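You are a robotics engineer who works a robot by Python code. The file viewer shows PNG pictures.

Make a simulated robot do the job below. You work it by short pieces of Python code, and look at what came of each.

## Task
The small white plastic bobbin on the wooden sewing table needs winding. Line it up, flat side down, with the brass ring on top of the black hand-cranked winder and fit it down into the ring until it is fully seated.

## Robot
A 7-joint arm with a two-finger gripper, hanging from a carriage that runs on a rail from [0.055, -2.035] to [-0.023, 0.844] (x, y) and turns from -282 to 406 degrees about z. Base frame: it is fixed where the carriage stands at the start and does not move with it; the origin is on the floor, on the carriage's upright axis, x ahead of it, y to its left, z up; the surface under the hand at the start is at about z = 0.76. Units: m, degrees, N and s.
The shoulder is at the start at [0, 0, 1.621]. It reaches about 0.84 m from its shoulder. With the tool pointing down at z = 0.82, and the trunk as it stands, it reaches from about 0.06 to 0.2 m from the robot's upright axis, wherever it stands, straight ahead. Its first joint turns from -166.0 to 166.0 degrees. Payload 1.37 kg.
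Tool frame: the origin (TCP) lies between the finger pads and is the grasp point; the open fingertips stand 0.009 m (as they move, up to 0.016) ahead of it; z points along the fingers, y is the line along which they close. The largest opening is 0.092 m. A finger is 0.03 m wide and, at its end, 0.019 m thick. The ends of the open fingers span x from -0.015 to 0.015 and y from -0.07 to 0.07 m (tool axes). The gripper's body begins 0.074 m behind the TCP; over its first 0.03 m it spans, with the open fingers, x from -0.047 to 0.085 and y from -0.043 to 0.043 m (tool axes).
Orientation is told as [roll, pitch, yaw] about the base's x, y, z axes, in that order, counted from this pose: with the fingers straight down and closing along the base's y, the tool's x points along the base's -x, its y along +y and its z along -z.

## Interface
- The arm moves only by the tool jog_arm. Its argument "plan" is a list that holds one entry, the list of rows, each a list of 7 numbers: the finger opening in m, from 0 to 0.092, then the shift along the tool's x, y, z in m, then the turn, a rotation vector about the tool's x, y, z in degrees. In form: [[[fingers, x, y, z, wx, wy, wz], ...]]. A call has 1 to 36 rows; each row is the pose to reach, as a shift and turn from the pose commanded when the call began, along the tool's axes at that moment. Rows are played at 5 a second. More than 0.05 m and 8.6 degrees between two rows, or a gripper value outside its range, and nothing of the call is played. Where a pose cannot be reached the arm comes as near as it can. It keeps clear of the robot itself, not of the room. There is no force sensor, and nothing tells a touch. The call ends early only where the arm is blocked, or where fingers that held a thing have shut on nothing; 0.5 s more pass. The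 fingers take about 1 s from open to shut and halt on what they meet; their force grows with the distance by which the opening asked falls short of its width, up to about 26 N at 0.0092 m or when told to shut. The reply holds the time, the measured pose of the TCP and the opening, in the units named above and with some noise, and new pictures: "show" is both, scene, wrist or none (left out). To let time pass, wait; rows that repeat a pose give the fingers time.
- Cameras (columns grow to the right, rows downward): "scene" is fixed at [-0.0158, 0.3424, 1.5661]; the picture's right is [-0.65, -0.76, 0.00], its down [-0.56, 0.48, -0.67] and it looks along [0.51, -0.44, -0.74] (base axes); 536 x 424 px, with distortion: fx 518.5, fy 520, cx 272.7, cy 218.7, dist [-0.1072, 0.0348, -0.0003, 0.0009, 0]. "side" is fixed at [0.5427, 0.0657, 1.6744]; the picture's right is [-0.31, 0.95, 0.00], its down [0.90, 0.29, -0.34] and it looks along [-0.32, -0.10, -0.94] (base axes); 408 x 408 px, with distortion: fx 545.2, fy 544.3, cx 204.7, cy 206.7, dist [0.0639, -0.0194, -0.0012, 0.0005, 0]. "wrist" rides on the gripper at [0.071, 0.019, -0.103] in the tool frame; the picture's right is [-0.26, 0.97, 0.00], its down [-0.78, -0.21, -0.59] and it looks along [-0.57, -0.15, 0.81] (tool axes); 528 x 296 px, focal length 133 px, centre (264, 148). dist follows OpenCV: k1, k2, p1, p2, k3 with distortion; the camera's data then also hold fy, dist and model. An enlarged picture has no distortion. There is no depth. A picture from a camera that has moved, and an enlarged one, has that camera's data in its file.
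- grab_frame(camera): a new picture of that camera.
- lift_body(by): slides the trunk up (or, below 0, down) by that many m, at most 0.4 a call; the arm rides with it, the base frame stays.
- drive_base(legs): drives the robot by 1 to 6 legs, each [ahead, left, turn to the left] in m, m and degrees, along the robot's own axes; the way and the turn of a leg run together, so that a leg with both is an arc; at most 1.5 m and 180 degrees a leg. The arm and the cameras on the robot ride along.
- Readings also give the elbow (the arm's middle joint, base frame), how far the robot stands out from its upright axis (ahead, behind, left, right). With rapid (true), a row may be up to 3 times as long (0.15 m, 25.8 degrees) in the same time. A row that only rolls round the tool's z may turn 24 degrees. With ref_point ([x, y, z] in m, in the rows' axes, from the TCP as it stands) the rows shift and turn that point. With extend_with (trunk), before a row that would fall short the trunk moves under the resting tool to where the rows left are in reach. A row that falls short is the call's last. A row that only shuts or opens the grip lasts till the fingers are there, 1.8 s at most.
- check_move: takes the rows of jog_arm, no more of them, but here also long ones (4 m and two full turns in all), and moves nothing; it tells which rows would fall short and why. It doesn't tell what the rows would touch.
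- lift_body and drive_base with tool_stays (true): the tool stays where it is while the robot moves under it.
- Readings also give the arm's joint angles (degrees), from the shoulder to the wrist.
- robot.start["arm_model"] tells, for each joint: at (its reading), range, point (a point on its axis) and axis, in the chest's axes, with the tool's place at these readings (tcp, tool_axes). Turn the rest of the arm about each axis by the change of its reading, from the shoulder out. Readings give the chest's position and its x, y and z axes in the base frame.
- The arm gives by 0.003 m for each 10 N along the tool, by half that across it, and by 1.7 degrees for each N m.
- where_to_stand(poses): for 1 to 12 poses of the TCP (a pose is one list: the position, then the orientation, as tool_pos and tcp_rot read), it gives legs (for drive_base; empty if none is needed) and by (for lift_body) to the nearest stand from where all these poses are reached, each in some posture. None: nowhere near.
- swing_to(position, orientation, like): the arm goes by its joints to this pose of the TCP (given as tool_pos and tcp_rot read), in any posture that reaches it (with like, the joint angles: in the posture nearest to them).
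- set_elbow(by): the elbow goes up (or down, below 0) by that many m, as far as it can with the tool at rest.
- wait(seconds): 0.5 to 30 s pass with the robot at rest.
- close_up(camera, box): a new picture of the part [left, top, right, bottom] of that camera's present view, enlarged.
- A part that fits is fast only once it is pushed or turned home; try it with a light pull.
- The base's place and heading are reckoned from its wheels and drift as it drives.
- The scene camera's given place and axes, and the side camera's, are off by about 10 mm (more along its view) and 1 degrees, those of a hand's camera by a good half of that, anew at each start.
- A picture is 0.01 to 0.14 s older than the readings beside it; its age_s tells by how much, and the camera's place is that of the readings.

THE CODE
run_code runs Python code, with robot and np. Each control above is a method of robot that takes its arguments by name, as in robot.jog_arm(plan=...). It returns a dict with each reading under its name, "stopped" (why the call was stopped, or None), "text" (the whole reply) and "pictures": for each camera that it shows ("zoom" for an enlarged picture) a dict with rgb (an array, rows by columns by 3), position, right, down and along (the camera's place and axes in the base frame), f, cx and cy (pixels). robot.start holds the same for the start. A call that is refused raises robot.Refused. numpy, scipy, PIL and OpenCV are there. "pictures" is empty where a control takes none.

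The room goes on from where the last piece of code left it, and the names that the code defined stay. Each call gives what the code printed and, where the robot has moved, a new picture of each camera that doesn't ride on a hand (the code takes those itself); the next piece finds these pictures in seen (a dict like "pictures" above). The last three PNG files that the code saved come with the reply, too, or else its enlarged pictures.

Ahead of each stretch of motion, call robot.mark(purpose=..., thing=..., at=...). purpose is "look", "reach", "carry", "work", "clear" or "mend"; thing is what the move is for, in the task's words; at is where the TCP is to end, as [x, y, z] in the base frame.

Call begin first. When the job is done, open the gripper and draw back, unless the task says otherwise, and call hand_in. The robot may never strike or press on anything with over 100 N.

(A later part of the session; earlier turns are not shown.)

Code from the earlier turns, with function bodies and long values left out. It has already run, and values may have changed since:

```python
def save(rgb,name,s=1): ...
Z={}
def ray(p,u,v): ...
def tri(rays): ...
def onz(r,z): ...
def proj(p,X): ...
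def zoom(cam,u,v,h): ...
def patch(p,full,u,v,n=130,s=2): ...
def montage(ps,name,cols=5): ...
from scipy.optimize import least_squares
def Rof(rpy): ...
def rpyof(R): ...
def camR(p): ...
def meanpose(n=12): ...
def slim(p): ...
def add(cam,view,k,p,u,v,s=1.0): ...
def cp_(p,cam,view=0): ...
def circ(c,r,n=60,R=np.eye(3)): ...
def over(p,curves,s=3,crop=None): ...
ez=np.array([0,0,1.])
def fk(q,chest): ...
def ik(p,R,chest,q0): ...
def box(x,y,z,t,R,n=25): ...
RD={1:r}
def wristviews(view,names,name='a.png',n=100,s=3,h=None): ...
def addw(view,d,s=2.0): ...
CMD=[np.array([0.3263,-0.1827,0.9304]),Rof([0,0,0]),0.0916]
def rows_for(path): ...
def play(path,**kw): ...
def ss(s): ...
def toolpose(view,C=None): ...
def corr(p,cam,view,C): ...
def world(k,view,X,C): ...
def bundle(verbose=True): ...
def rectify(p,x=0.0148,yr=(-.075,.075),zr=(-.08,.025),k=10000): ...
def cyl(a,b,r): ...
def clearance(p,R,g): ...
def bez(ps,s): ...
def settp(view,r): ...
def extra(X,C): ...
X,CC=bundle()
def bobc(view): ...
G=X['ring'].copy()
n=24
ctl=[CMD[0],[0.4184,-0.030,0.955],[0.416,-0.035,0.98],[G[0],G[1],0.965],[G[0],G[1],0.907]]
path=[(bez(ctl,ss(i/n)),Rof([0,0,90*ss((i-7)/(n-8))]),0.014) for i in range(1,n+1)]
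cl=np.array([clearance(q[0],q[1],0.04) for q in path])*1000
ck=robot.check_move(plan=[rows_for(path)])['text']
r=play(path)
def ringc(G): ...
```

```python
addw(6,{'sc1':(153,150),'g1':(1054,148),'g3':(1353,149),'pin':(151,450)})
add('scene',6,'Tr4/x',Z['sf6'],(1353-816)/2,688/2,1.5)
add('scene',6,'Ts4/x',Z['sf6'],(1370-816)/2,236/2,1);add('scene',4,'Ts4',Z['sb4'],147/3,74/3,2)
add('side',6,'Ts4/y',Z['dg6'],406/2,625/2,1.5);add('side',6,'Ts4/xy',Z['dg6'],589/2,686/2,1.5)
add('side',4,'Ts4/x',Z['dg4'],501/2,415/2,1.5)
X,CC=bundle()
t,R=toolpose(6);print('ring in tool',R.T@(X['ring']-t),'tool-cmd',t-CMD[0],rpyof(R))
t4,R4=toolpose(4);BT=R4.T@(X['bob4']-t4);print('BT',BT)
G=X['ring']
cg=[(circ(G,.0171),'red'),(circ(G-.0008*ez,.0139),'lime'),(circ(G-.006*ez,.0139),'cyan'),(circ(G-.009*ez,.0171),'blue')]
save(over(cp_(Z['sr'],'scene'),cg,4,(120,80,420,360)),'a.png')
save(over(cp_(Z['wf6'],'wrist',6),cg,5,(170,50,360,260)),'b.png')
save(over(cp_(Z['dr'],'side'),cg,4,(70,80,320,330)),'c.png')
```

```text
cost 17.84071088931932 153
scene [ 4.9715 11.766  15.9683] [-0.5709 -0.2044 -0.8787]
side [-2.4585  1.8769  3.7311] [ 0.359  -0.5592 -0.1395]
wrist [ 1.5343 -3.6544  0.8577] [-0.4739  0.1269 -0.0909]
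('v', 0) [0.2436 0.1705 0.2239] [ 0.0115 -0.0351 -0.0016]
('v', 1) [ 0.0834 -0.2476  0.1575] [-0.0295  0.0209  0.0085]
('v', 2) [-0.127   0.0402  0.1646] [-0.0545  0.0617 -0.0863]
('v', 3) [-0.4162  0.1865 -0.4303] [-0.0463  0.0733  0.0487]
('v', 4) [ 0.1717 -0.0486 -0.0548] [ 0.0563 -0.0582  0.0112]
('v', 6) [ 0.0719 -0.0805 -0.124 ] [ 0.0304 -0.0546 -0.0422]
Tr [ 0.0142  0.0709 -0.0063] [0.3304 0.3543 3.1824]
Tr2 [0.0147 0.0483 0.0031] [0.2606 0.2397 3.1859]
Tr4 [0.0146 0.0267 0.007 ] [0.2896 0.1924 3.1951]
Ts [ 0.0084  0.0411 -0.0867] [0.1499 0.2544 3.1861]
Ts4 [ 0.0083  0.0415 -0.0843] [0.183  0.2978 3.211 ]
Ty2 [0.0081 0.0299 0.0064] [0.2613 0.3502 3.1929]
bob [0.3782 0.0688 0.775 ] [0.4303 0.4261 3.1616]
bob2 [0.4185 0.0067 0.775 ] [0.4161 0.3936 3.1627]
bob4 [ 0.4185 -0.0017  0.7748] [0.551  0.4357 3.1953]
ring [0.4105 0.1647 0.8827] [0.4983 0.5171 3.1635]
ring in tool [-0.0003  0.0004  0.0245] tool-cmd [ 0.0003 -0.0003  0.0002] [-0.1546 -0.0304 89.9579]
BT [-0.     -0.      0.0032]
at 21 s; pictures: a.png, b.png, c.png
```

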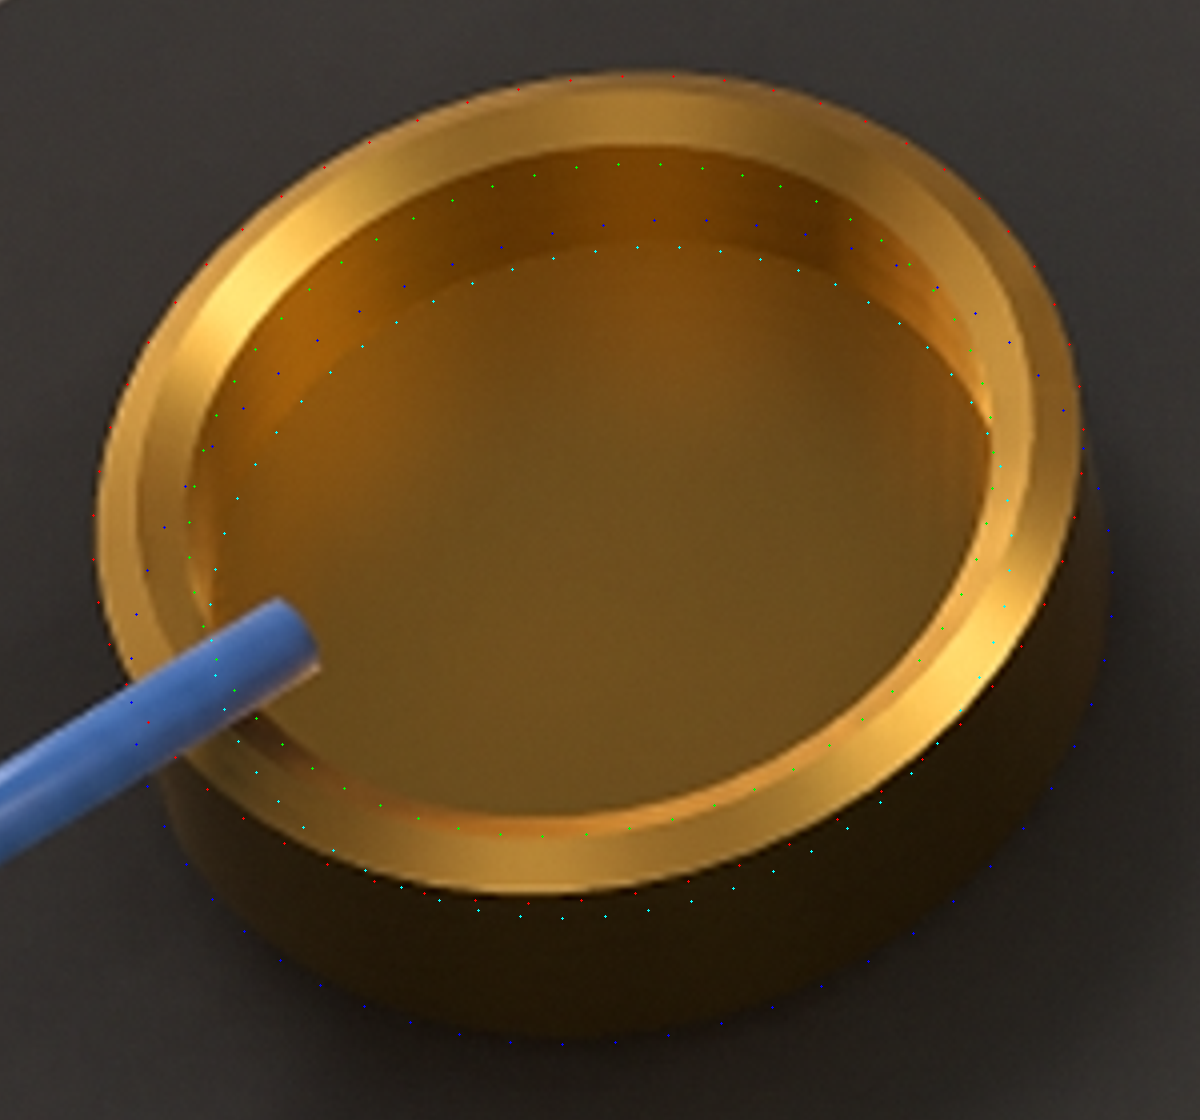

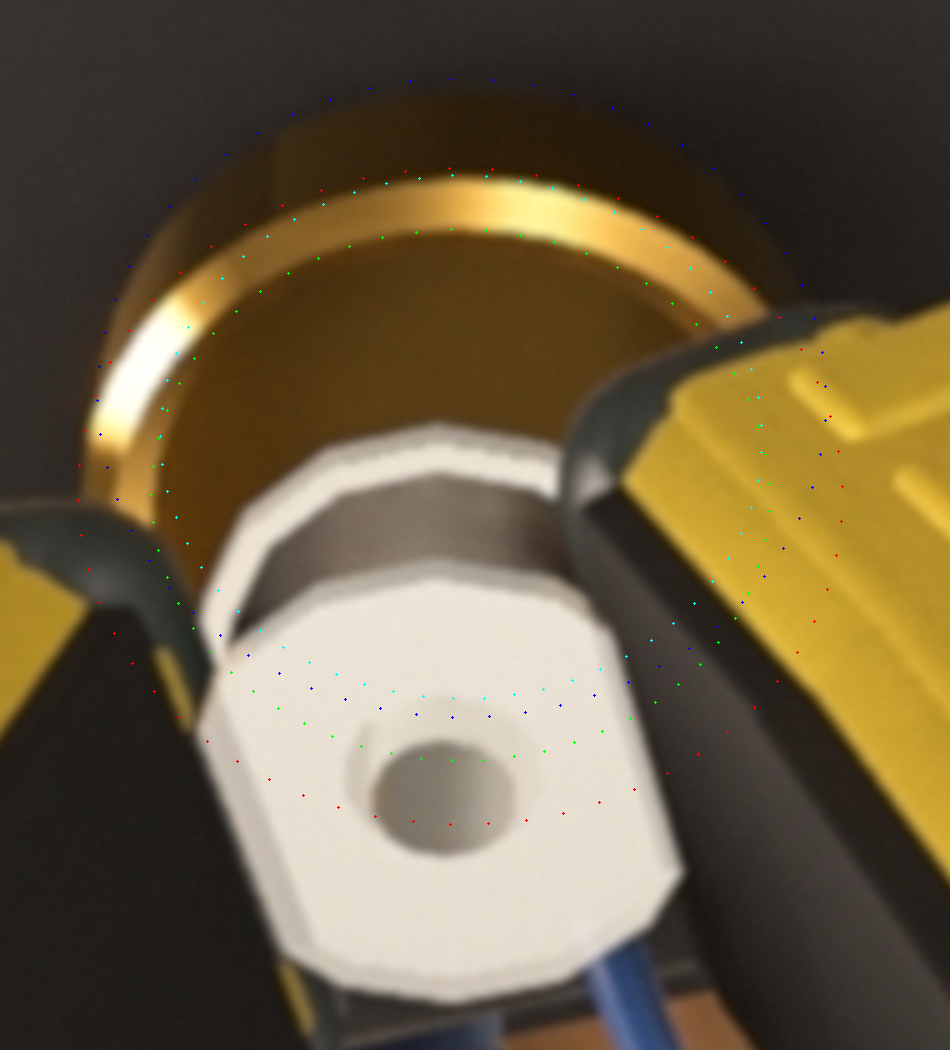

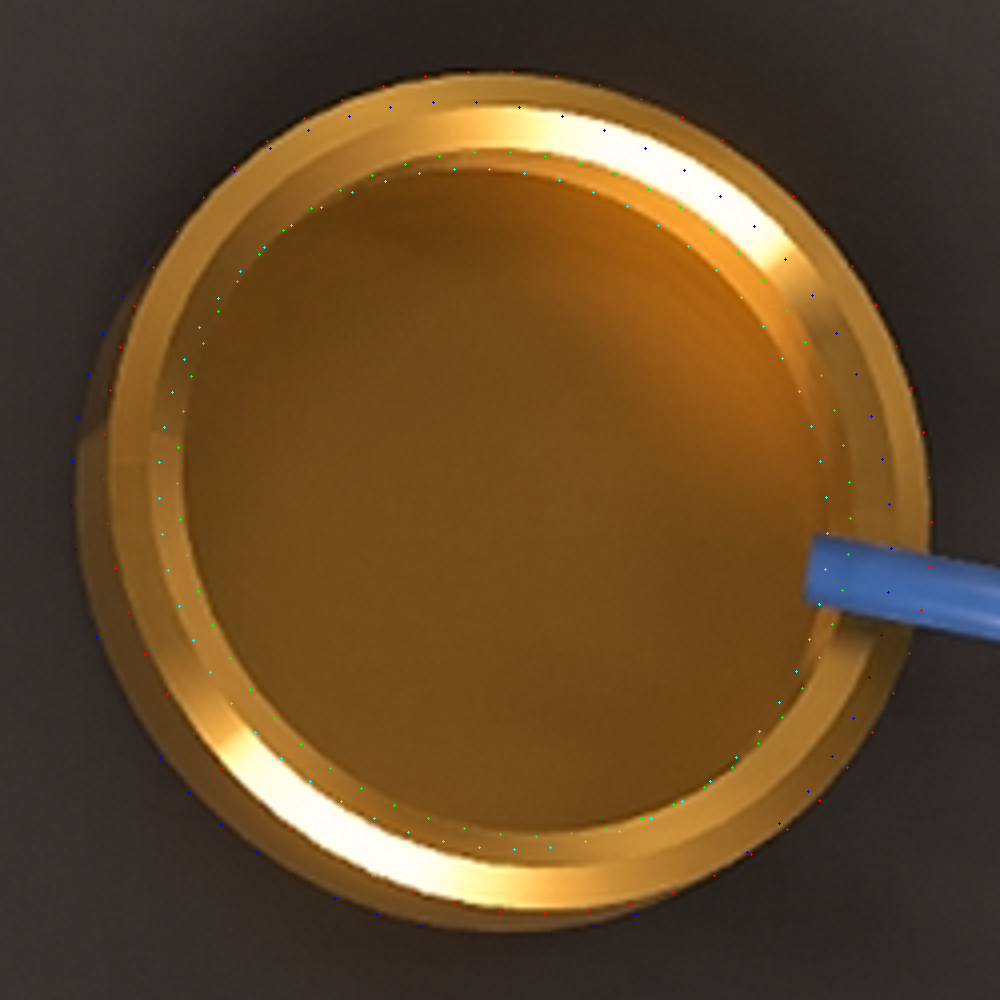

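```python
off=t-CMD[0]
goal=np.array([G[0],G[1]+0.0001,0.8905])-off
robot.mark(purpose='work',thing='white plastic bobbin into the brass ring',at=list(map(float,goal)))
p0=CMD[0].copy();n=8
path=[(p0+(goal-p0)*np.array([ss(i/3),ss(i/3),1-(1-i/n)**1.7]),Rof([0,0,90]),0.014) for i in range(1,n+1)]
r=play(path);RD[7]=r;settp(7,r)
def seated(): 
    B=G+0.0056*ez;return [(circ(B,.0103),'red'),(circ(B-.0112*ez,.0103),'blue'),(circ(G+.0006*ez,.0171),'lime')]
def look(view):
    Z['wf',view]=zoom('wrist',264,142,60);save(over(cp_(Z['wf',view],'wrist',view),seated(),3),'a.png')
    Z['sf',view]=zoom('scene',177,291,40);save(over(cp_(Z['sf',view],'scene'),seated(),3),'b.png')
    Z['sg',view]=zoom('scene',177,285,60);Z['dg',view]=zoom('side',307,340,60)
    save(np.hstack([Z['dg',view]['rgb'],Z['sg',view]['rgb'][:408]]),'c.png',2)
look(7)
```

```text
None time_s: 22.4
tool_pos: [0.4103, 0.1654, 0.8949]
tcp_rot: [-0.2, 0.0, 89.9]
grip_width: 0.0164
joint angles: [-29.8, 14.6, 14.5, 63.0, 0.0, -91.9, -60.1]
elbow: [0.1251, 0.0734, 1.1393]
joints allow a turn about the tool's z of: [230.0, -110.0]
trunk travel left (down, up): [-0.45, 0.21]
robot x, y, heading: [0.0036, 0.0022, 0.2]
stands out: [0.455, 0.094, 0.261, 0.102]
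chest position: [0.0003, 0.0003, 1.4112]
chest axes: [[1.0, 0.0, -0.0002], [0.0, 1.0, -0.0001], [0.0002, 0.0001, 1.0]]
at 22 s; pictures: scene, side, a.png, b.png, c.png
```

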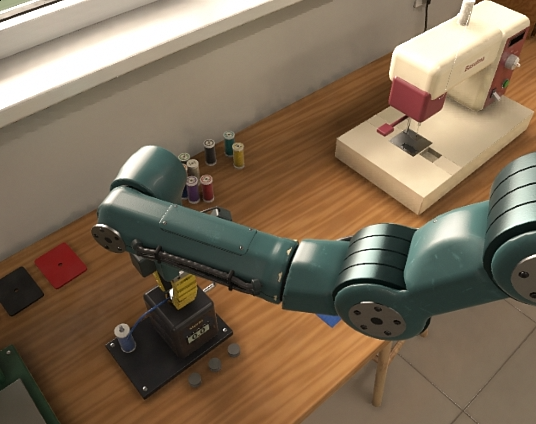

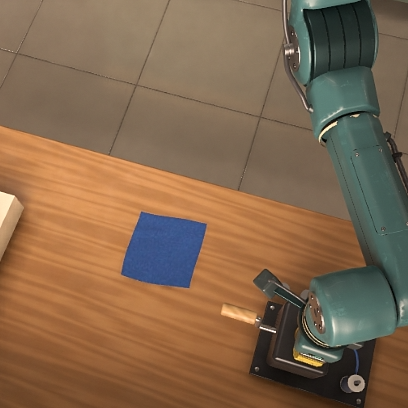

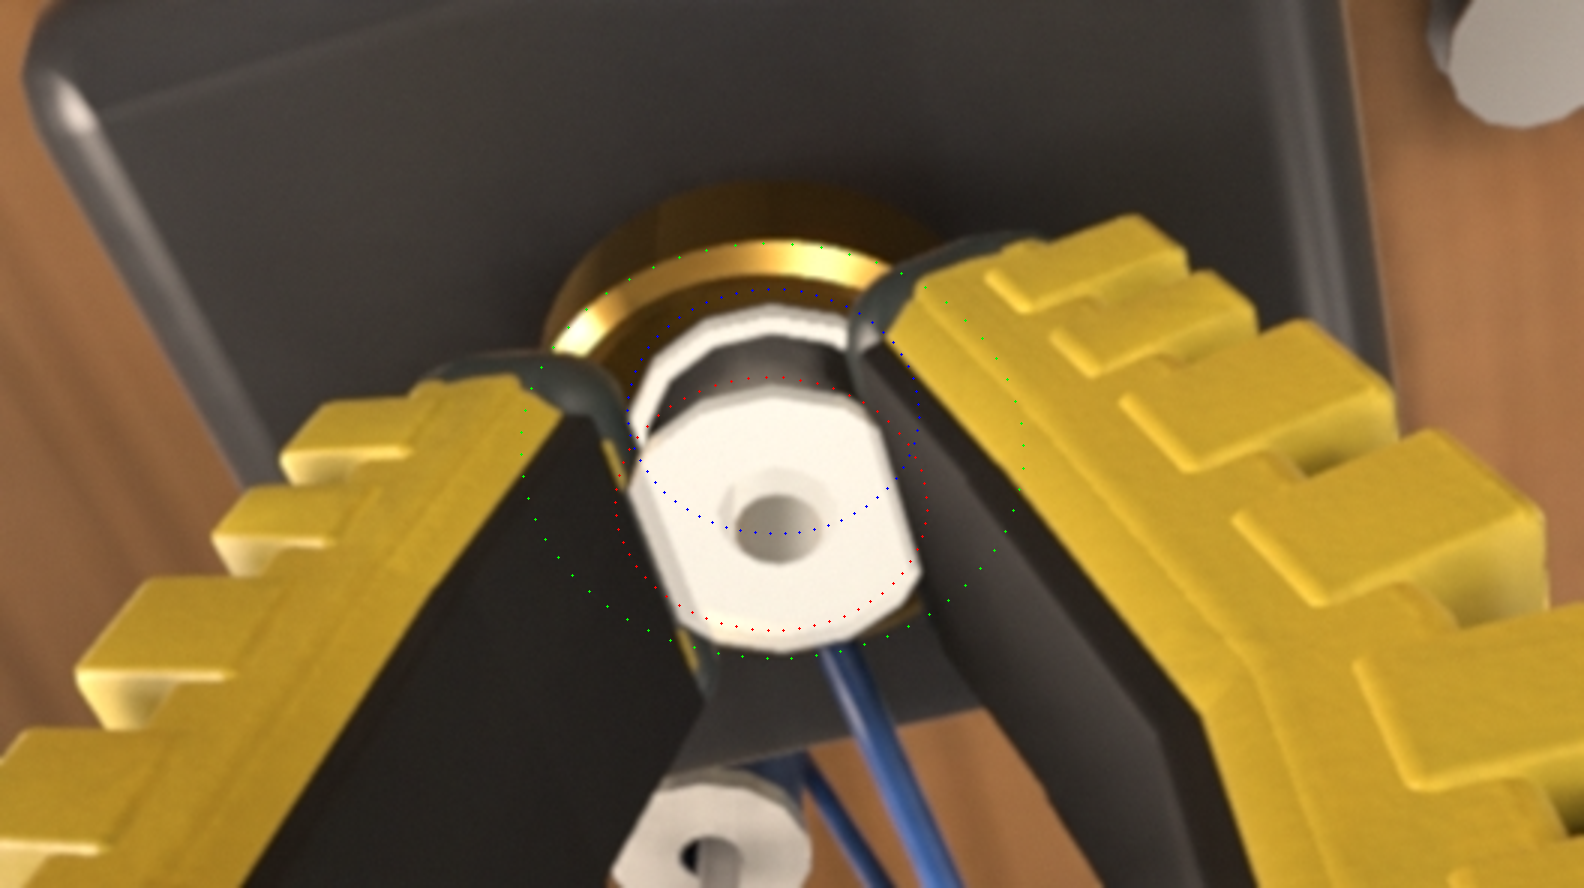

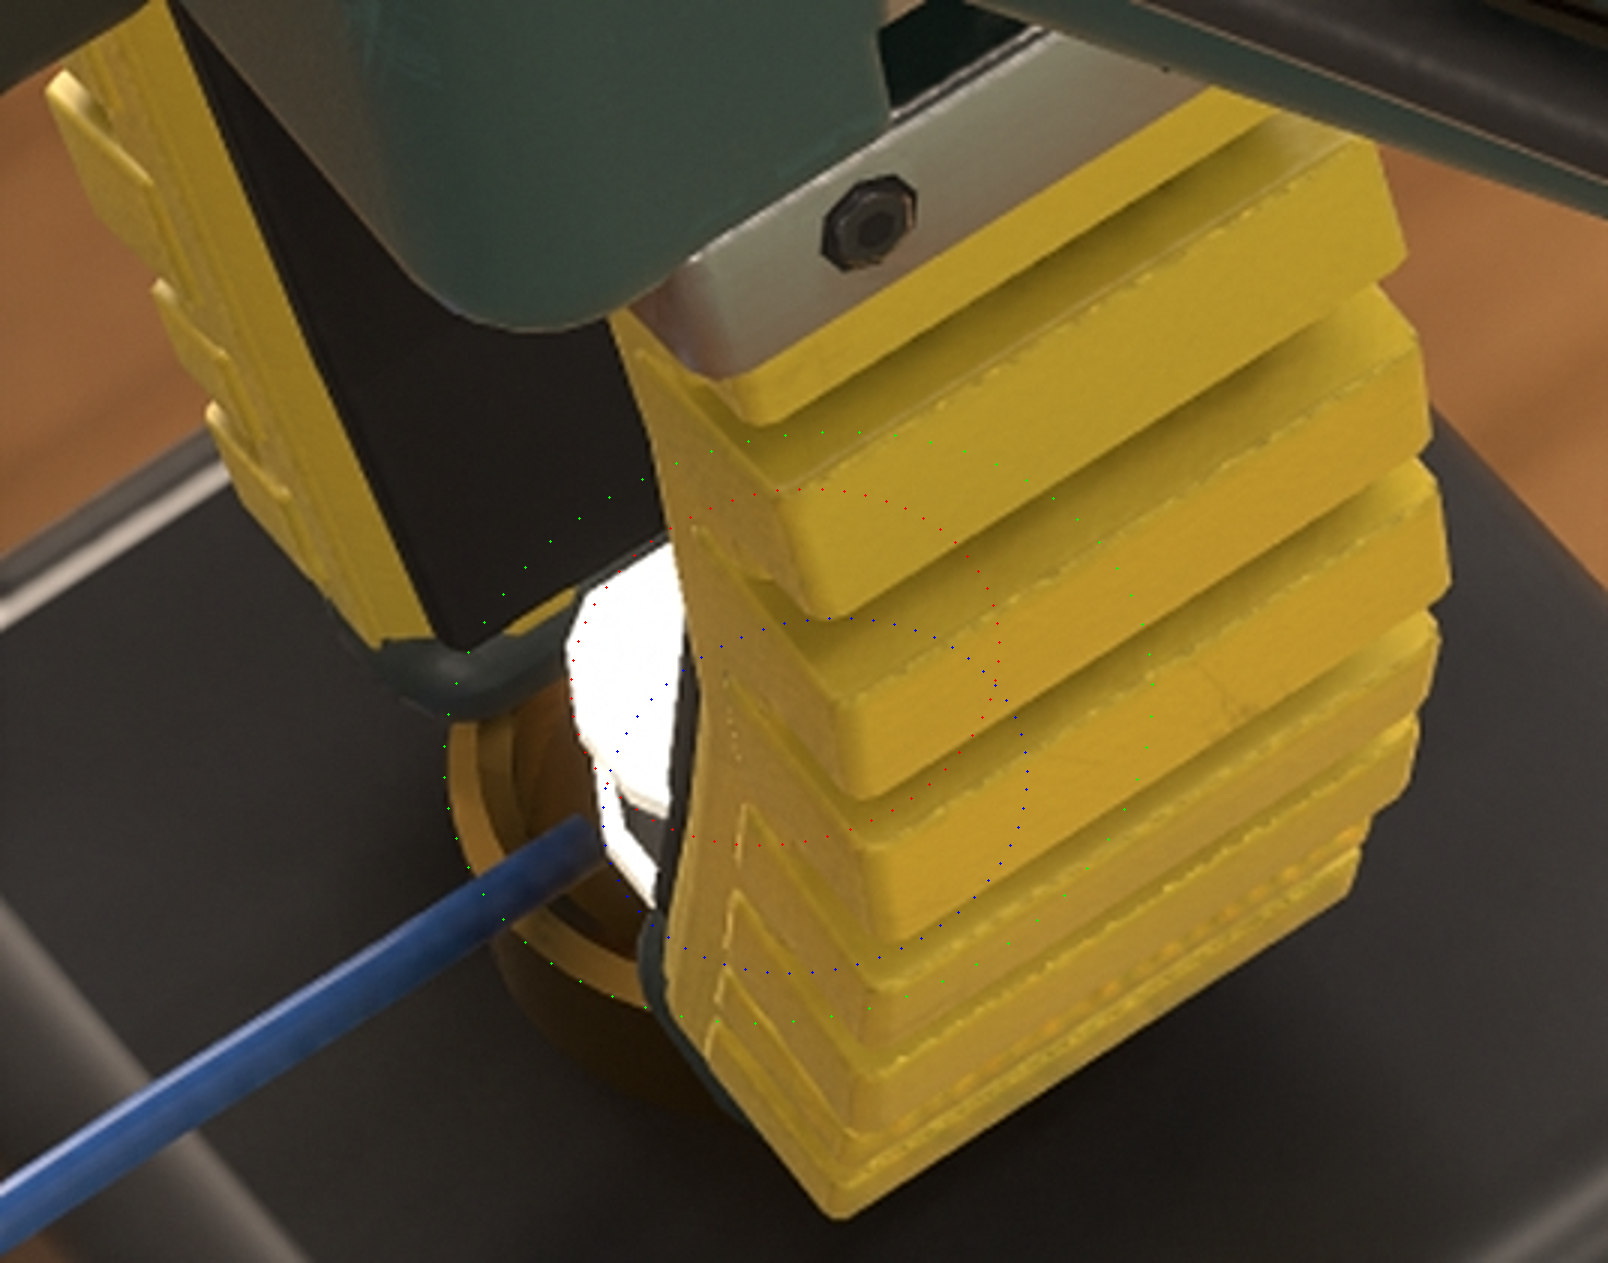

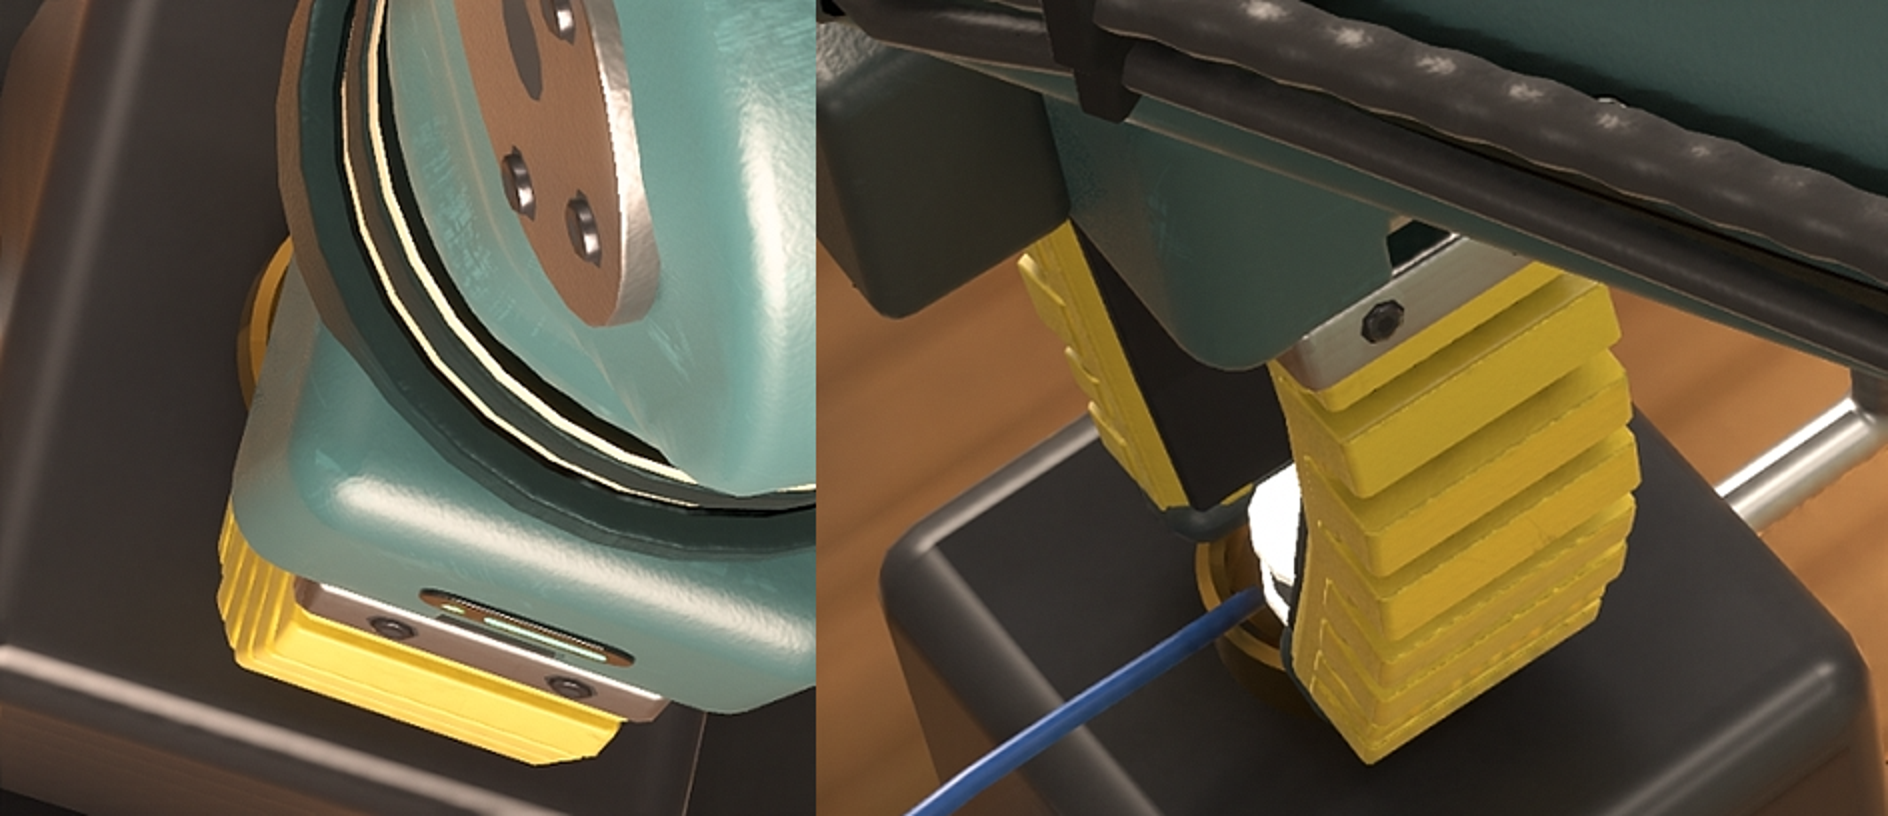

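```python
xy=CMD[0][:2].copy()
def at(z,g): return (np.r_[xy,z],Rof([0,0,90]),g)
robot.mark(purpose='work',thing='white plastic bobbin into the brass ring',at=[float(xy[0]),float(xy[1]),0.8965])
r=play([at(0.8935,0.014),at(0.8945,0.019),at(0.8955,0.024),at(0.8965,0.028)]);RD[8]=r;settp(8,r)
look(8)
```

```text
None time_s: 23.5
tool_pos: [0.4102, 0.1645, 0.8967]
tcp_rot: [-0.1, 0.1, 89.9]
grip_width: 0.0292
joint angles: [-29.8, 14.2, 14.9, 63.5, 0.0, -92.5, -60.1]
elbow: [0.1239, 0.0708, 1.1388]
joints allow a turn about the tool's z of: [230.0, -110.0]
trunk travel left (down, up): [-0.45, 0.21]
robot x, y, heading: [0.0036, 0.0022, 0.2]
stands out: [0.455, 0.094, 0.261, 0.102]
chest position: [0.0005, 0.0004, 1.4111]
chest axes: [[1.0, 0.0, 0.0], [0.0, 1.0, 0.0], [0.0, 0.0, 1.0]]
at 24 s; pictures: scene, side, a.png, b.png, c.png
```

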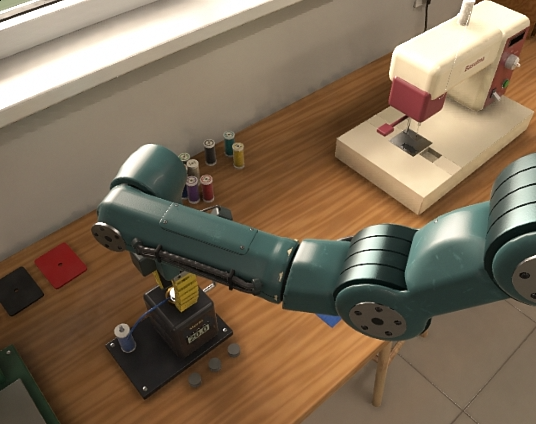

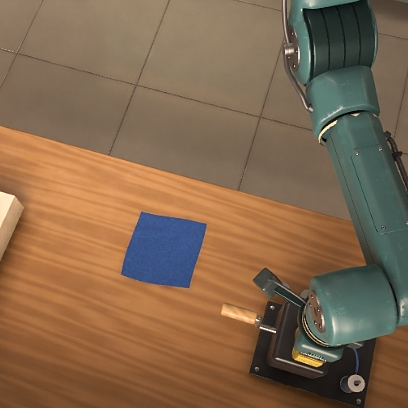

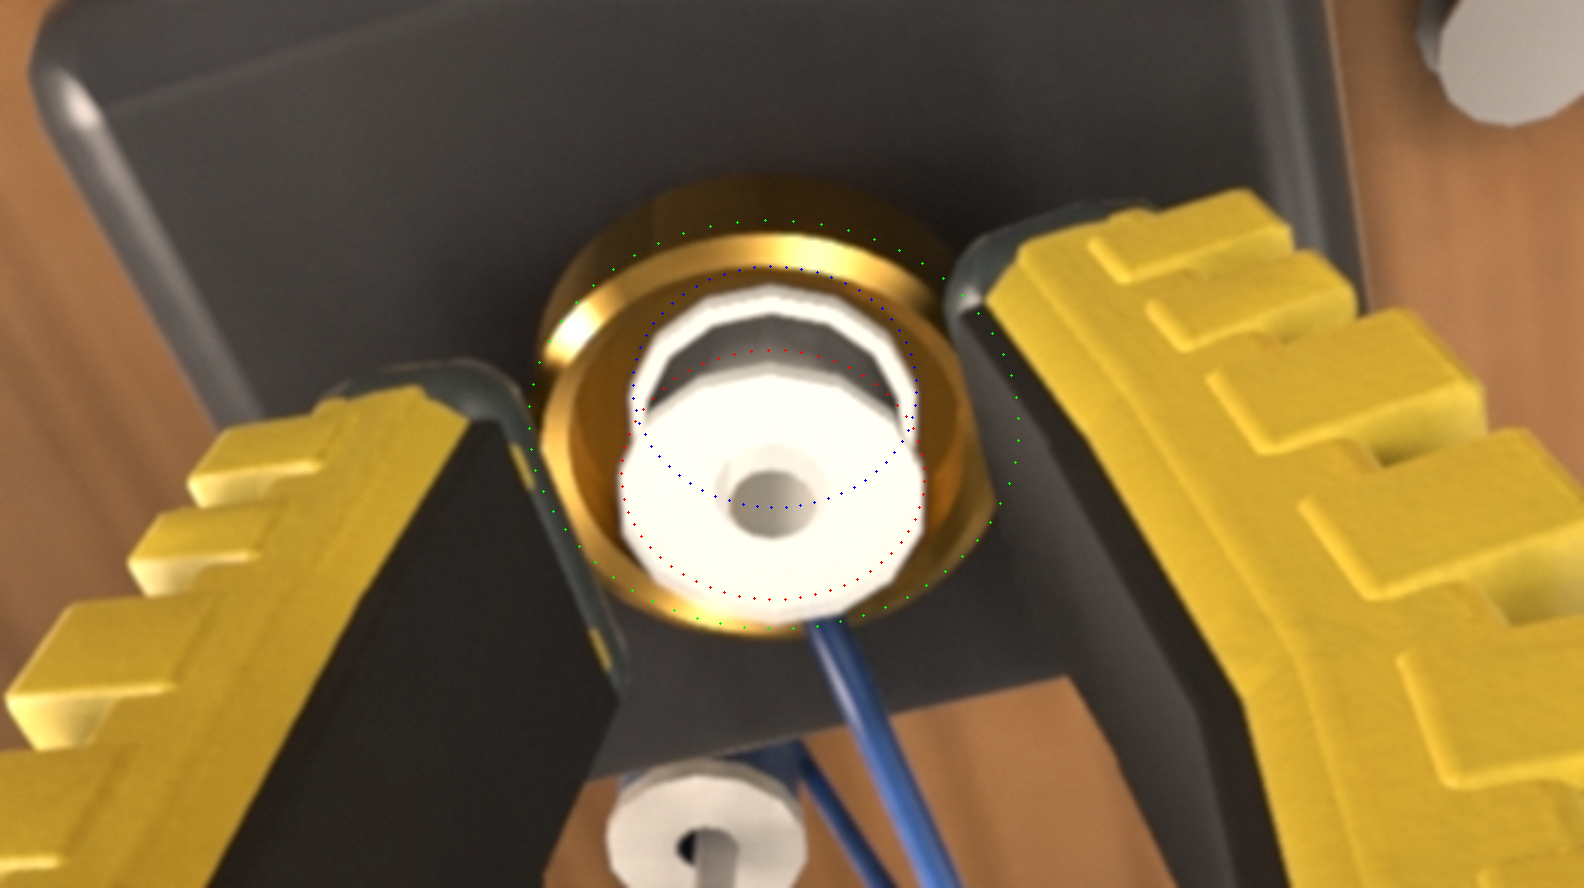

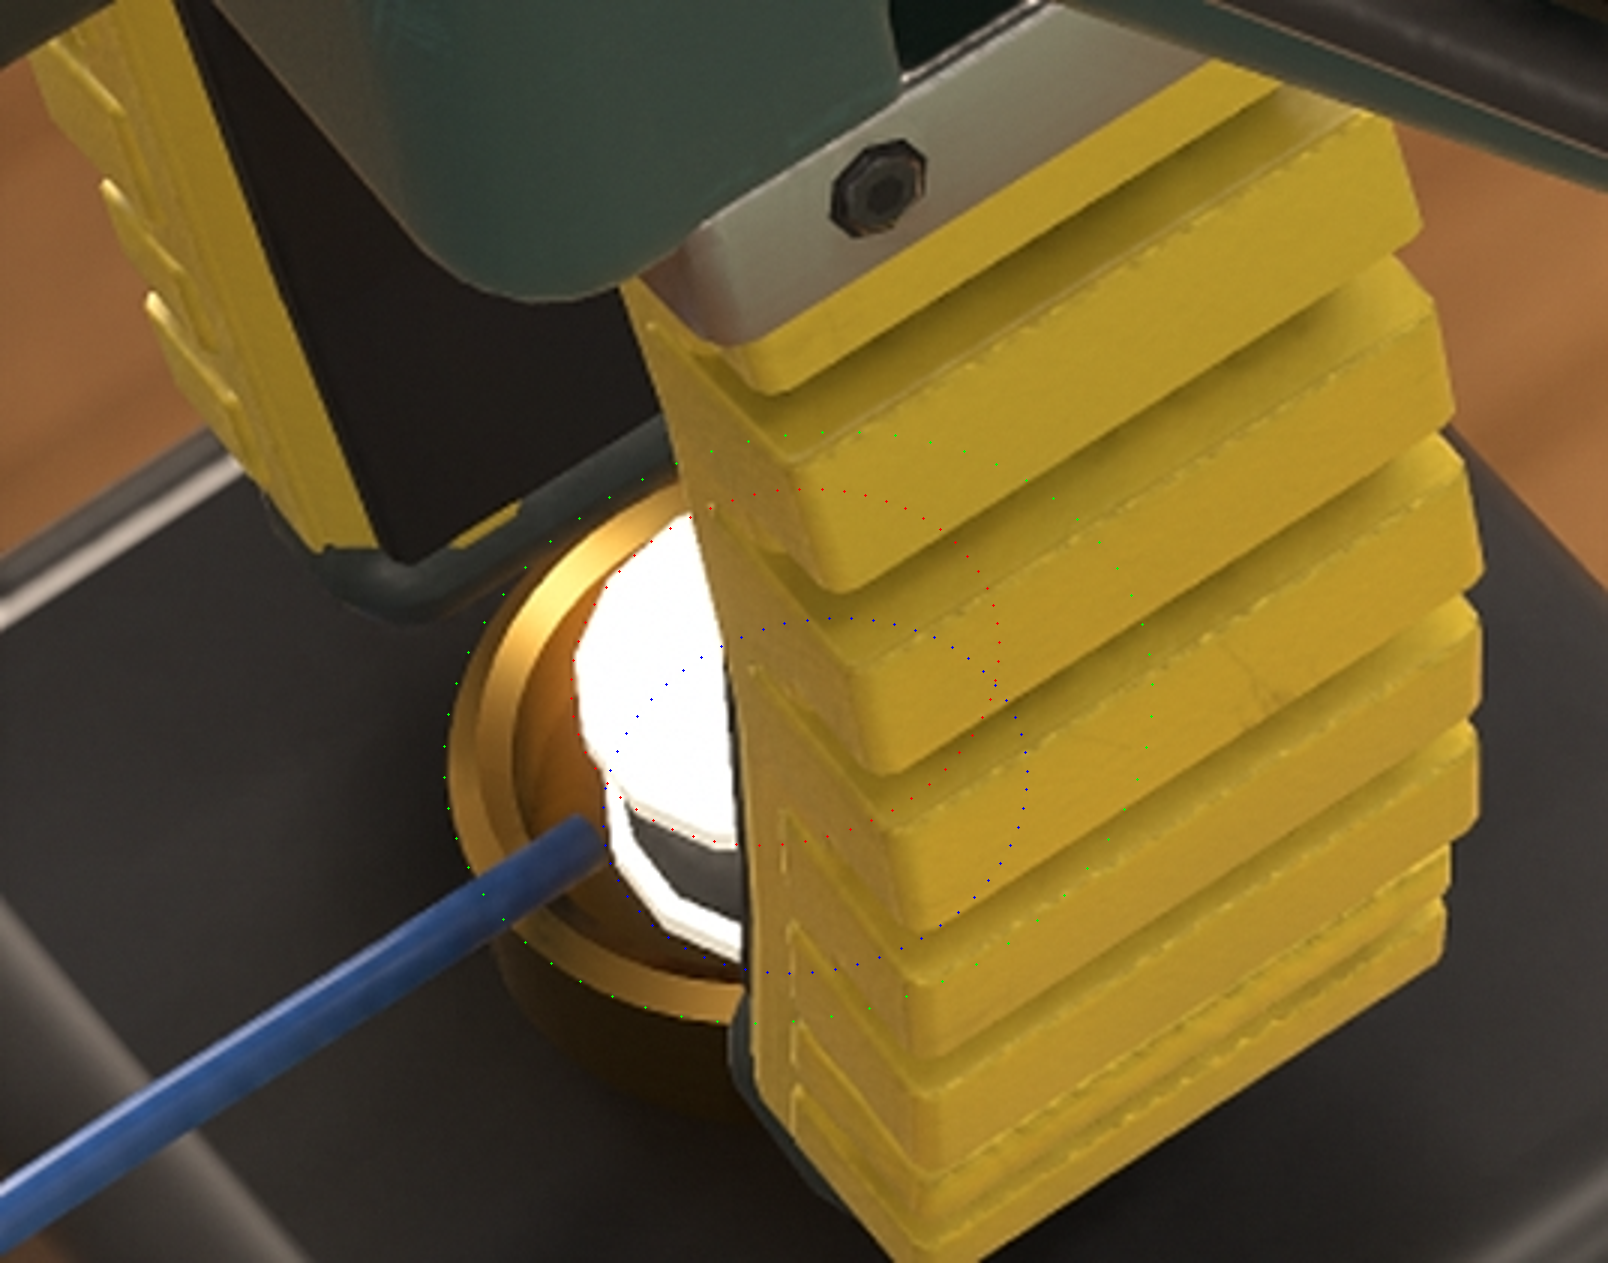

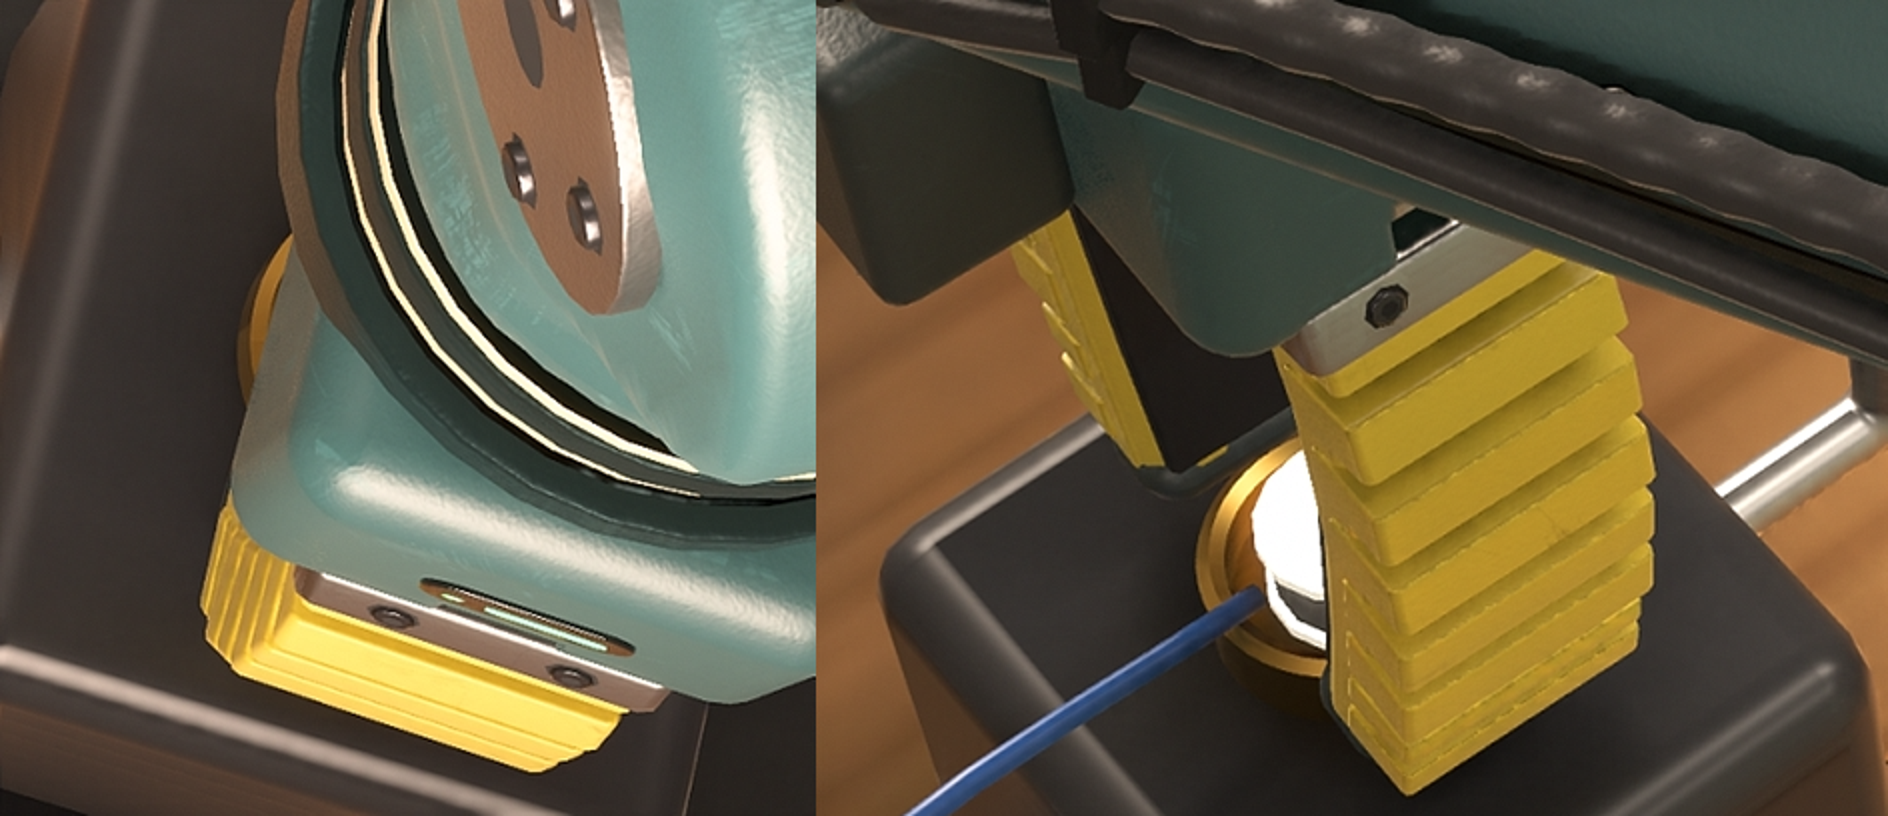

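```python
from scipy.ndimage import map_coordinates,gaussian_filter
def edges(p,c,r,chan,sign,rng=.0015,n=90,minstep=25):
    im=gaussian_filter(chan(p['rgb'].astype(float)),0.6);out=[]
    rs=np.linspace(r-rng,r+rng,61)
    for a in np.linspace(0,2*np.pi,n,endpoint=False):
        uv=proj(p,c+np.outer(rs,[np.cos(a),np.sin(a),0]))
        v=map_coordinates(im,[uv[:,1]-.5,uv[:,0]-.5],order=3);g=sign*np.gradient(v);i=g[4:-4].argmax()+4
        if sign*(v[min(i+7,60)]-v[max(i-7,0)])>minstep: out.append((a,*uv[i]))
    return np.array(out)
def fitc(obs,c0,r,fixz=False):
    def f(c):
        if fixz: c=np.r_[c[:2],c0[2]]
        return np.array([np.linalg.norm(onz(ray(p,u,v),c[2])-c)-r for p,E in obs for _,u,v in E])*1000
    s=least_squares(f,c0,loss='cauchy',f_scale=.12,x_scale=1e-3);return s.x,np.median(np.abs(s.fun))
def sel(E,a,b): 
    d=(np.degrees(E[:,0])-a)%360;return E[d<(b-a)%360]
red=lambda i:np.sqrt(i[...,0])*16;blue=lambda i:i[...,2]
ps,pd=cp_(Z['sr'],'scene'),cp_(Z['dr'],'side')
GR,e=fitc([(ps,edges(ps,G+.0006*ez,.017,red,-1,.0008)),(pd,edges(pd,G+.0006*ez,.017,red,-1,.0008))],G,.01705);print('rim',GR,GR-G,e)
def measure(view,shift=(0,.0008,0),sarc=(10,175)):
    pw=cp_(Z['wf',view],'wrist',view);psn=cp_(Z['sf',view],'scene')
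    E=edges(pw,GR+shift,.017,red,-1,.0011);E=np.vstack([sel(E,230,330),sel(E,40,130)])
    gw,e=fitc([(pw,E)],GR,.01705,True);pw['position']=pw['position']-np.r_[gw[:2]-GR[:2],0]
    B0=GR+.0055*ez
    Ew=edges(pw,B0,.003,blue,1,.0012);Es=sel(edges(psn,B0,.0102,blue,-1,.0015),10,80)
    hw,e1=fitc([(pw,Ew)],B0,.0029,True);hw[2]=B0[2]
    o=pw['position'];d=(hw-o)/(hw-o)[2]
    def f(z): 
        c=hw+d*z[0];return np.array([np.linalg.norm(onz(ray(psn,u,v),c[2])-c)-.01025 for _,u,v in Es])*1000
    s=least_squares(f,[0.],x_scale=1e-3,loss='cauchy',f_scale=.15);B=hw+d*s.x[0]
    print('view',view,'ring shift',(gw-GR)*1e3,e,'bobbin top - rim (mm)',(B-GR)*1e3,np.median(np.abs(s.fun)))
    cv=[(circ(B,.0103),'red'),(circ(B-.0112*ez,.0103),'blue'),(circ(GR,.01705),'lime')]
    save(np.hstack([over(pw,cv,4,(160,40,360,240)),over(psn,cv,4,(130,140,330,340))]),'a.png');return B
B8=measure(8)
save(over(ps,[(circ(GR,.01705),'red'),(circ(GR-.006*ez,.014),'cyan')],4,(120,80,420,360)),'b.png')
```

```text
rim [0.4105 0.1646 0.883 ] [ 0.     -0.0001  0.0003] 0.05567471009915517
view 8 ring shift [0.6364 0.8956 0.    ] 0.0826157696692982 bobbin top - rim (mm) [-0.4389 -0.2067  7.2164] 0.24625407480505757
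at 24 s; pictures: a.png, b.png
```

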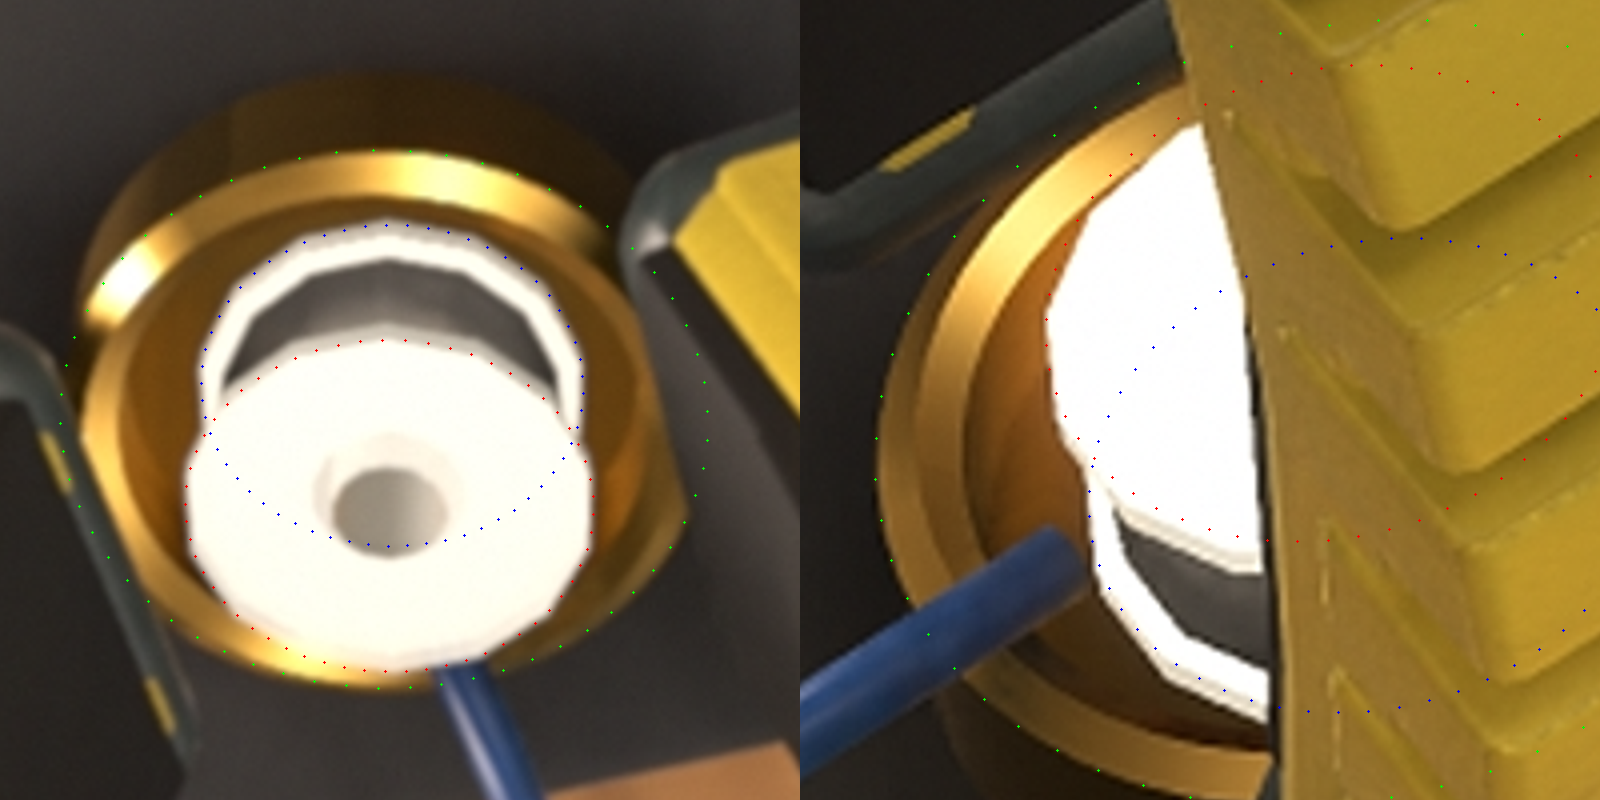

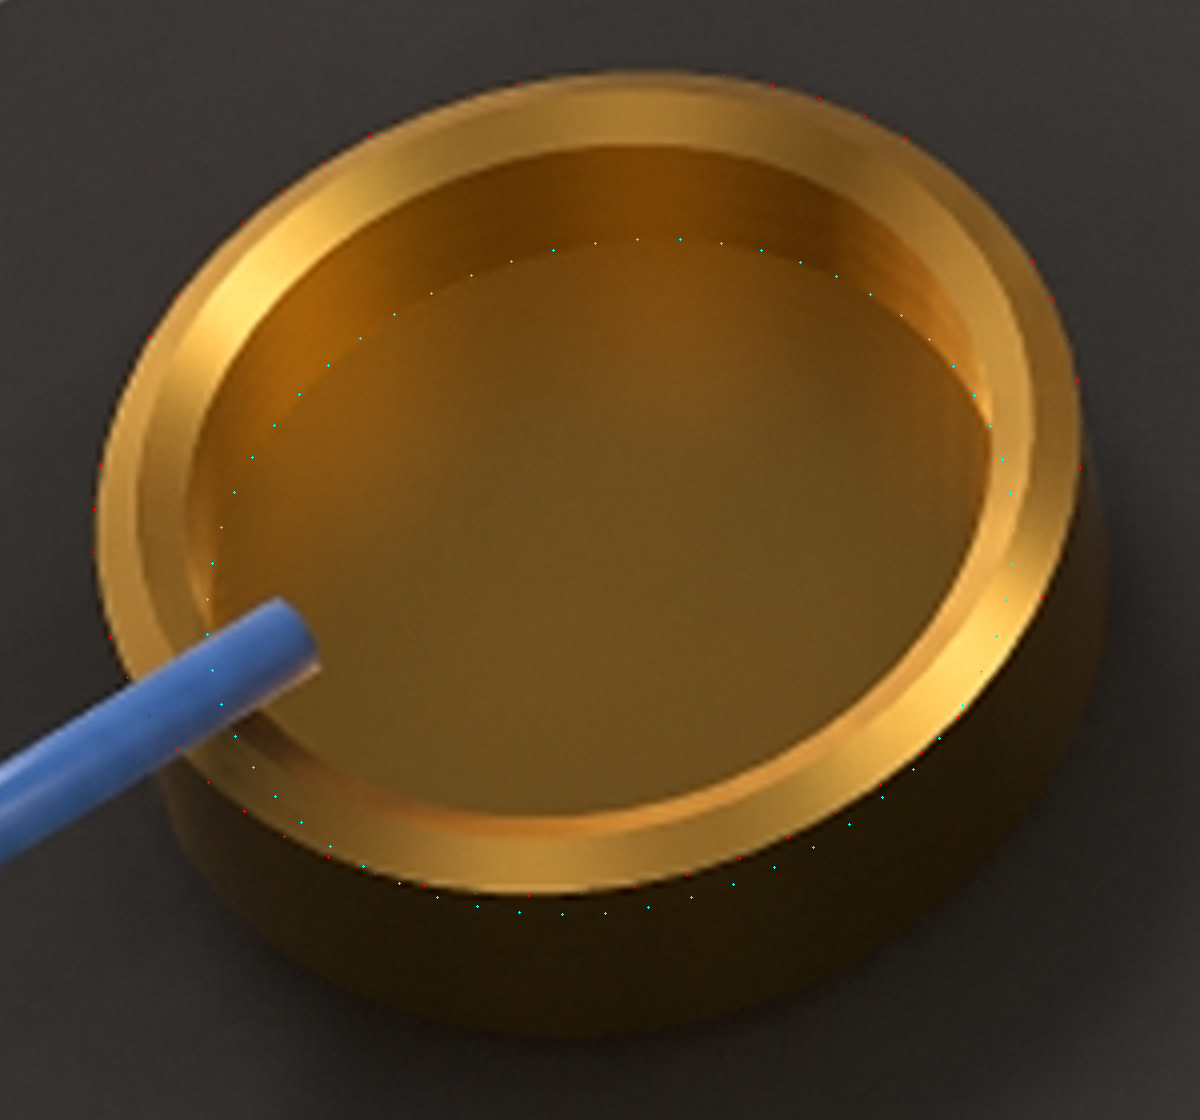

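```python
def measure2(view,verts,hole,shift=(0.0005,.0008,0)):
    pw=cp_(Z['wf',view],'wrist',view);psn=cp_(Z['sf',view],'scene')
    E=edges(pw,GR+shift,.017,red,-1,.0011);E=np.vstack([sel(E,230,330),sel(E,40,130)])
    gw,e=fitc([(pw,E)],GR,.01705,True);pw['position']=pw['position']-np.r_[gw[:2]-GR[:2],0]
    def f(x):
        c=x[:3];r=list(proj(pw,c)[0]-hole)
        for k,uv in enumerate(verts):
            a=x[3]+k*2*np.pi/14;r+=list(proj(psn,c+.0104*np.array([np.cos(a),np.sin(a),0]))[0]-uv)
        return r
    s=least_squares(f,np.r_[GR+.005*ez,0.1],x_scale=[1e-3]*3+[.1]);B=s.x[:3]
    print('bobbin top - rim (mm)',(B-GR)*1e3,np.array(s.fun).round(1))
    cv=[(circ(B,.0103),'red'),(circ(B-.0112*ez,.0103),'blue'),(circ(GR,.01705),'lime')]
    save(np.hstack([over(pw,cv,4,(160,40,360,240)),over(psn,cv,4,(130,140,330,340))]),'a.png');return B
V=(np.array([(1170,140),(1090,212),(1047,317),(1057,425),(1126,513),(1232,562)])-[800,0])/4+[130,140]
B8=measure2(8,V,np.array([390,512])/4+[160,40])
# bobbin height, from the sharp picture taken on the table
B=X['bob2'];pw=cp_(Z['wb2'],'wrist',2)
save(over(pw,[(circ(B,.0103),'red'),(circ(B-.0112*ez,.0103),'blue')],5,(170,60,370,240)),'b.png')
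```

```text
bobbin top - rim (mm) [-0.5148  0.085   6.3837] [ 0.8 -0.9  1.8 -1.4 -1.   1.4 -1.1  1.2 -0.3  0.3 -0.5 -0.6  0.4 -1.2]
at 24 s; pictures: a.png, b.png
```

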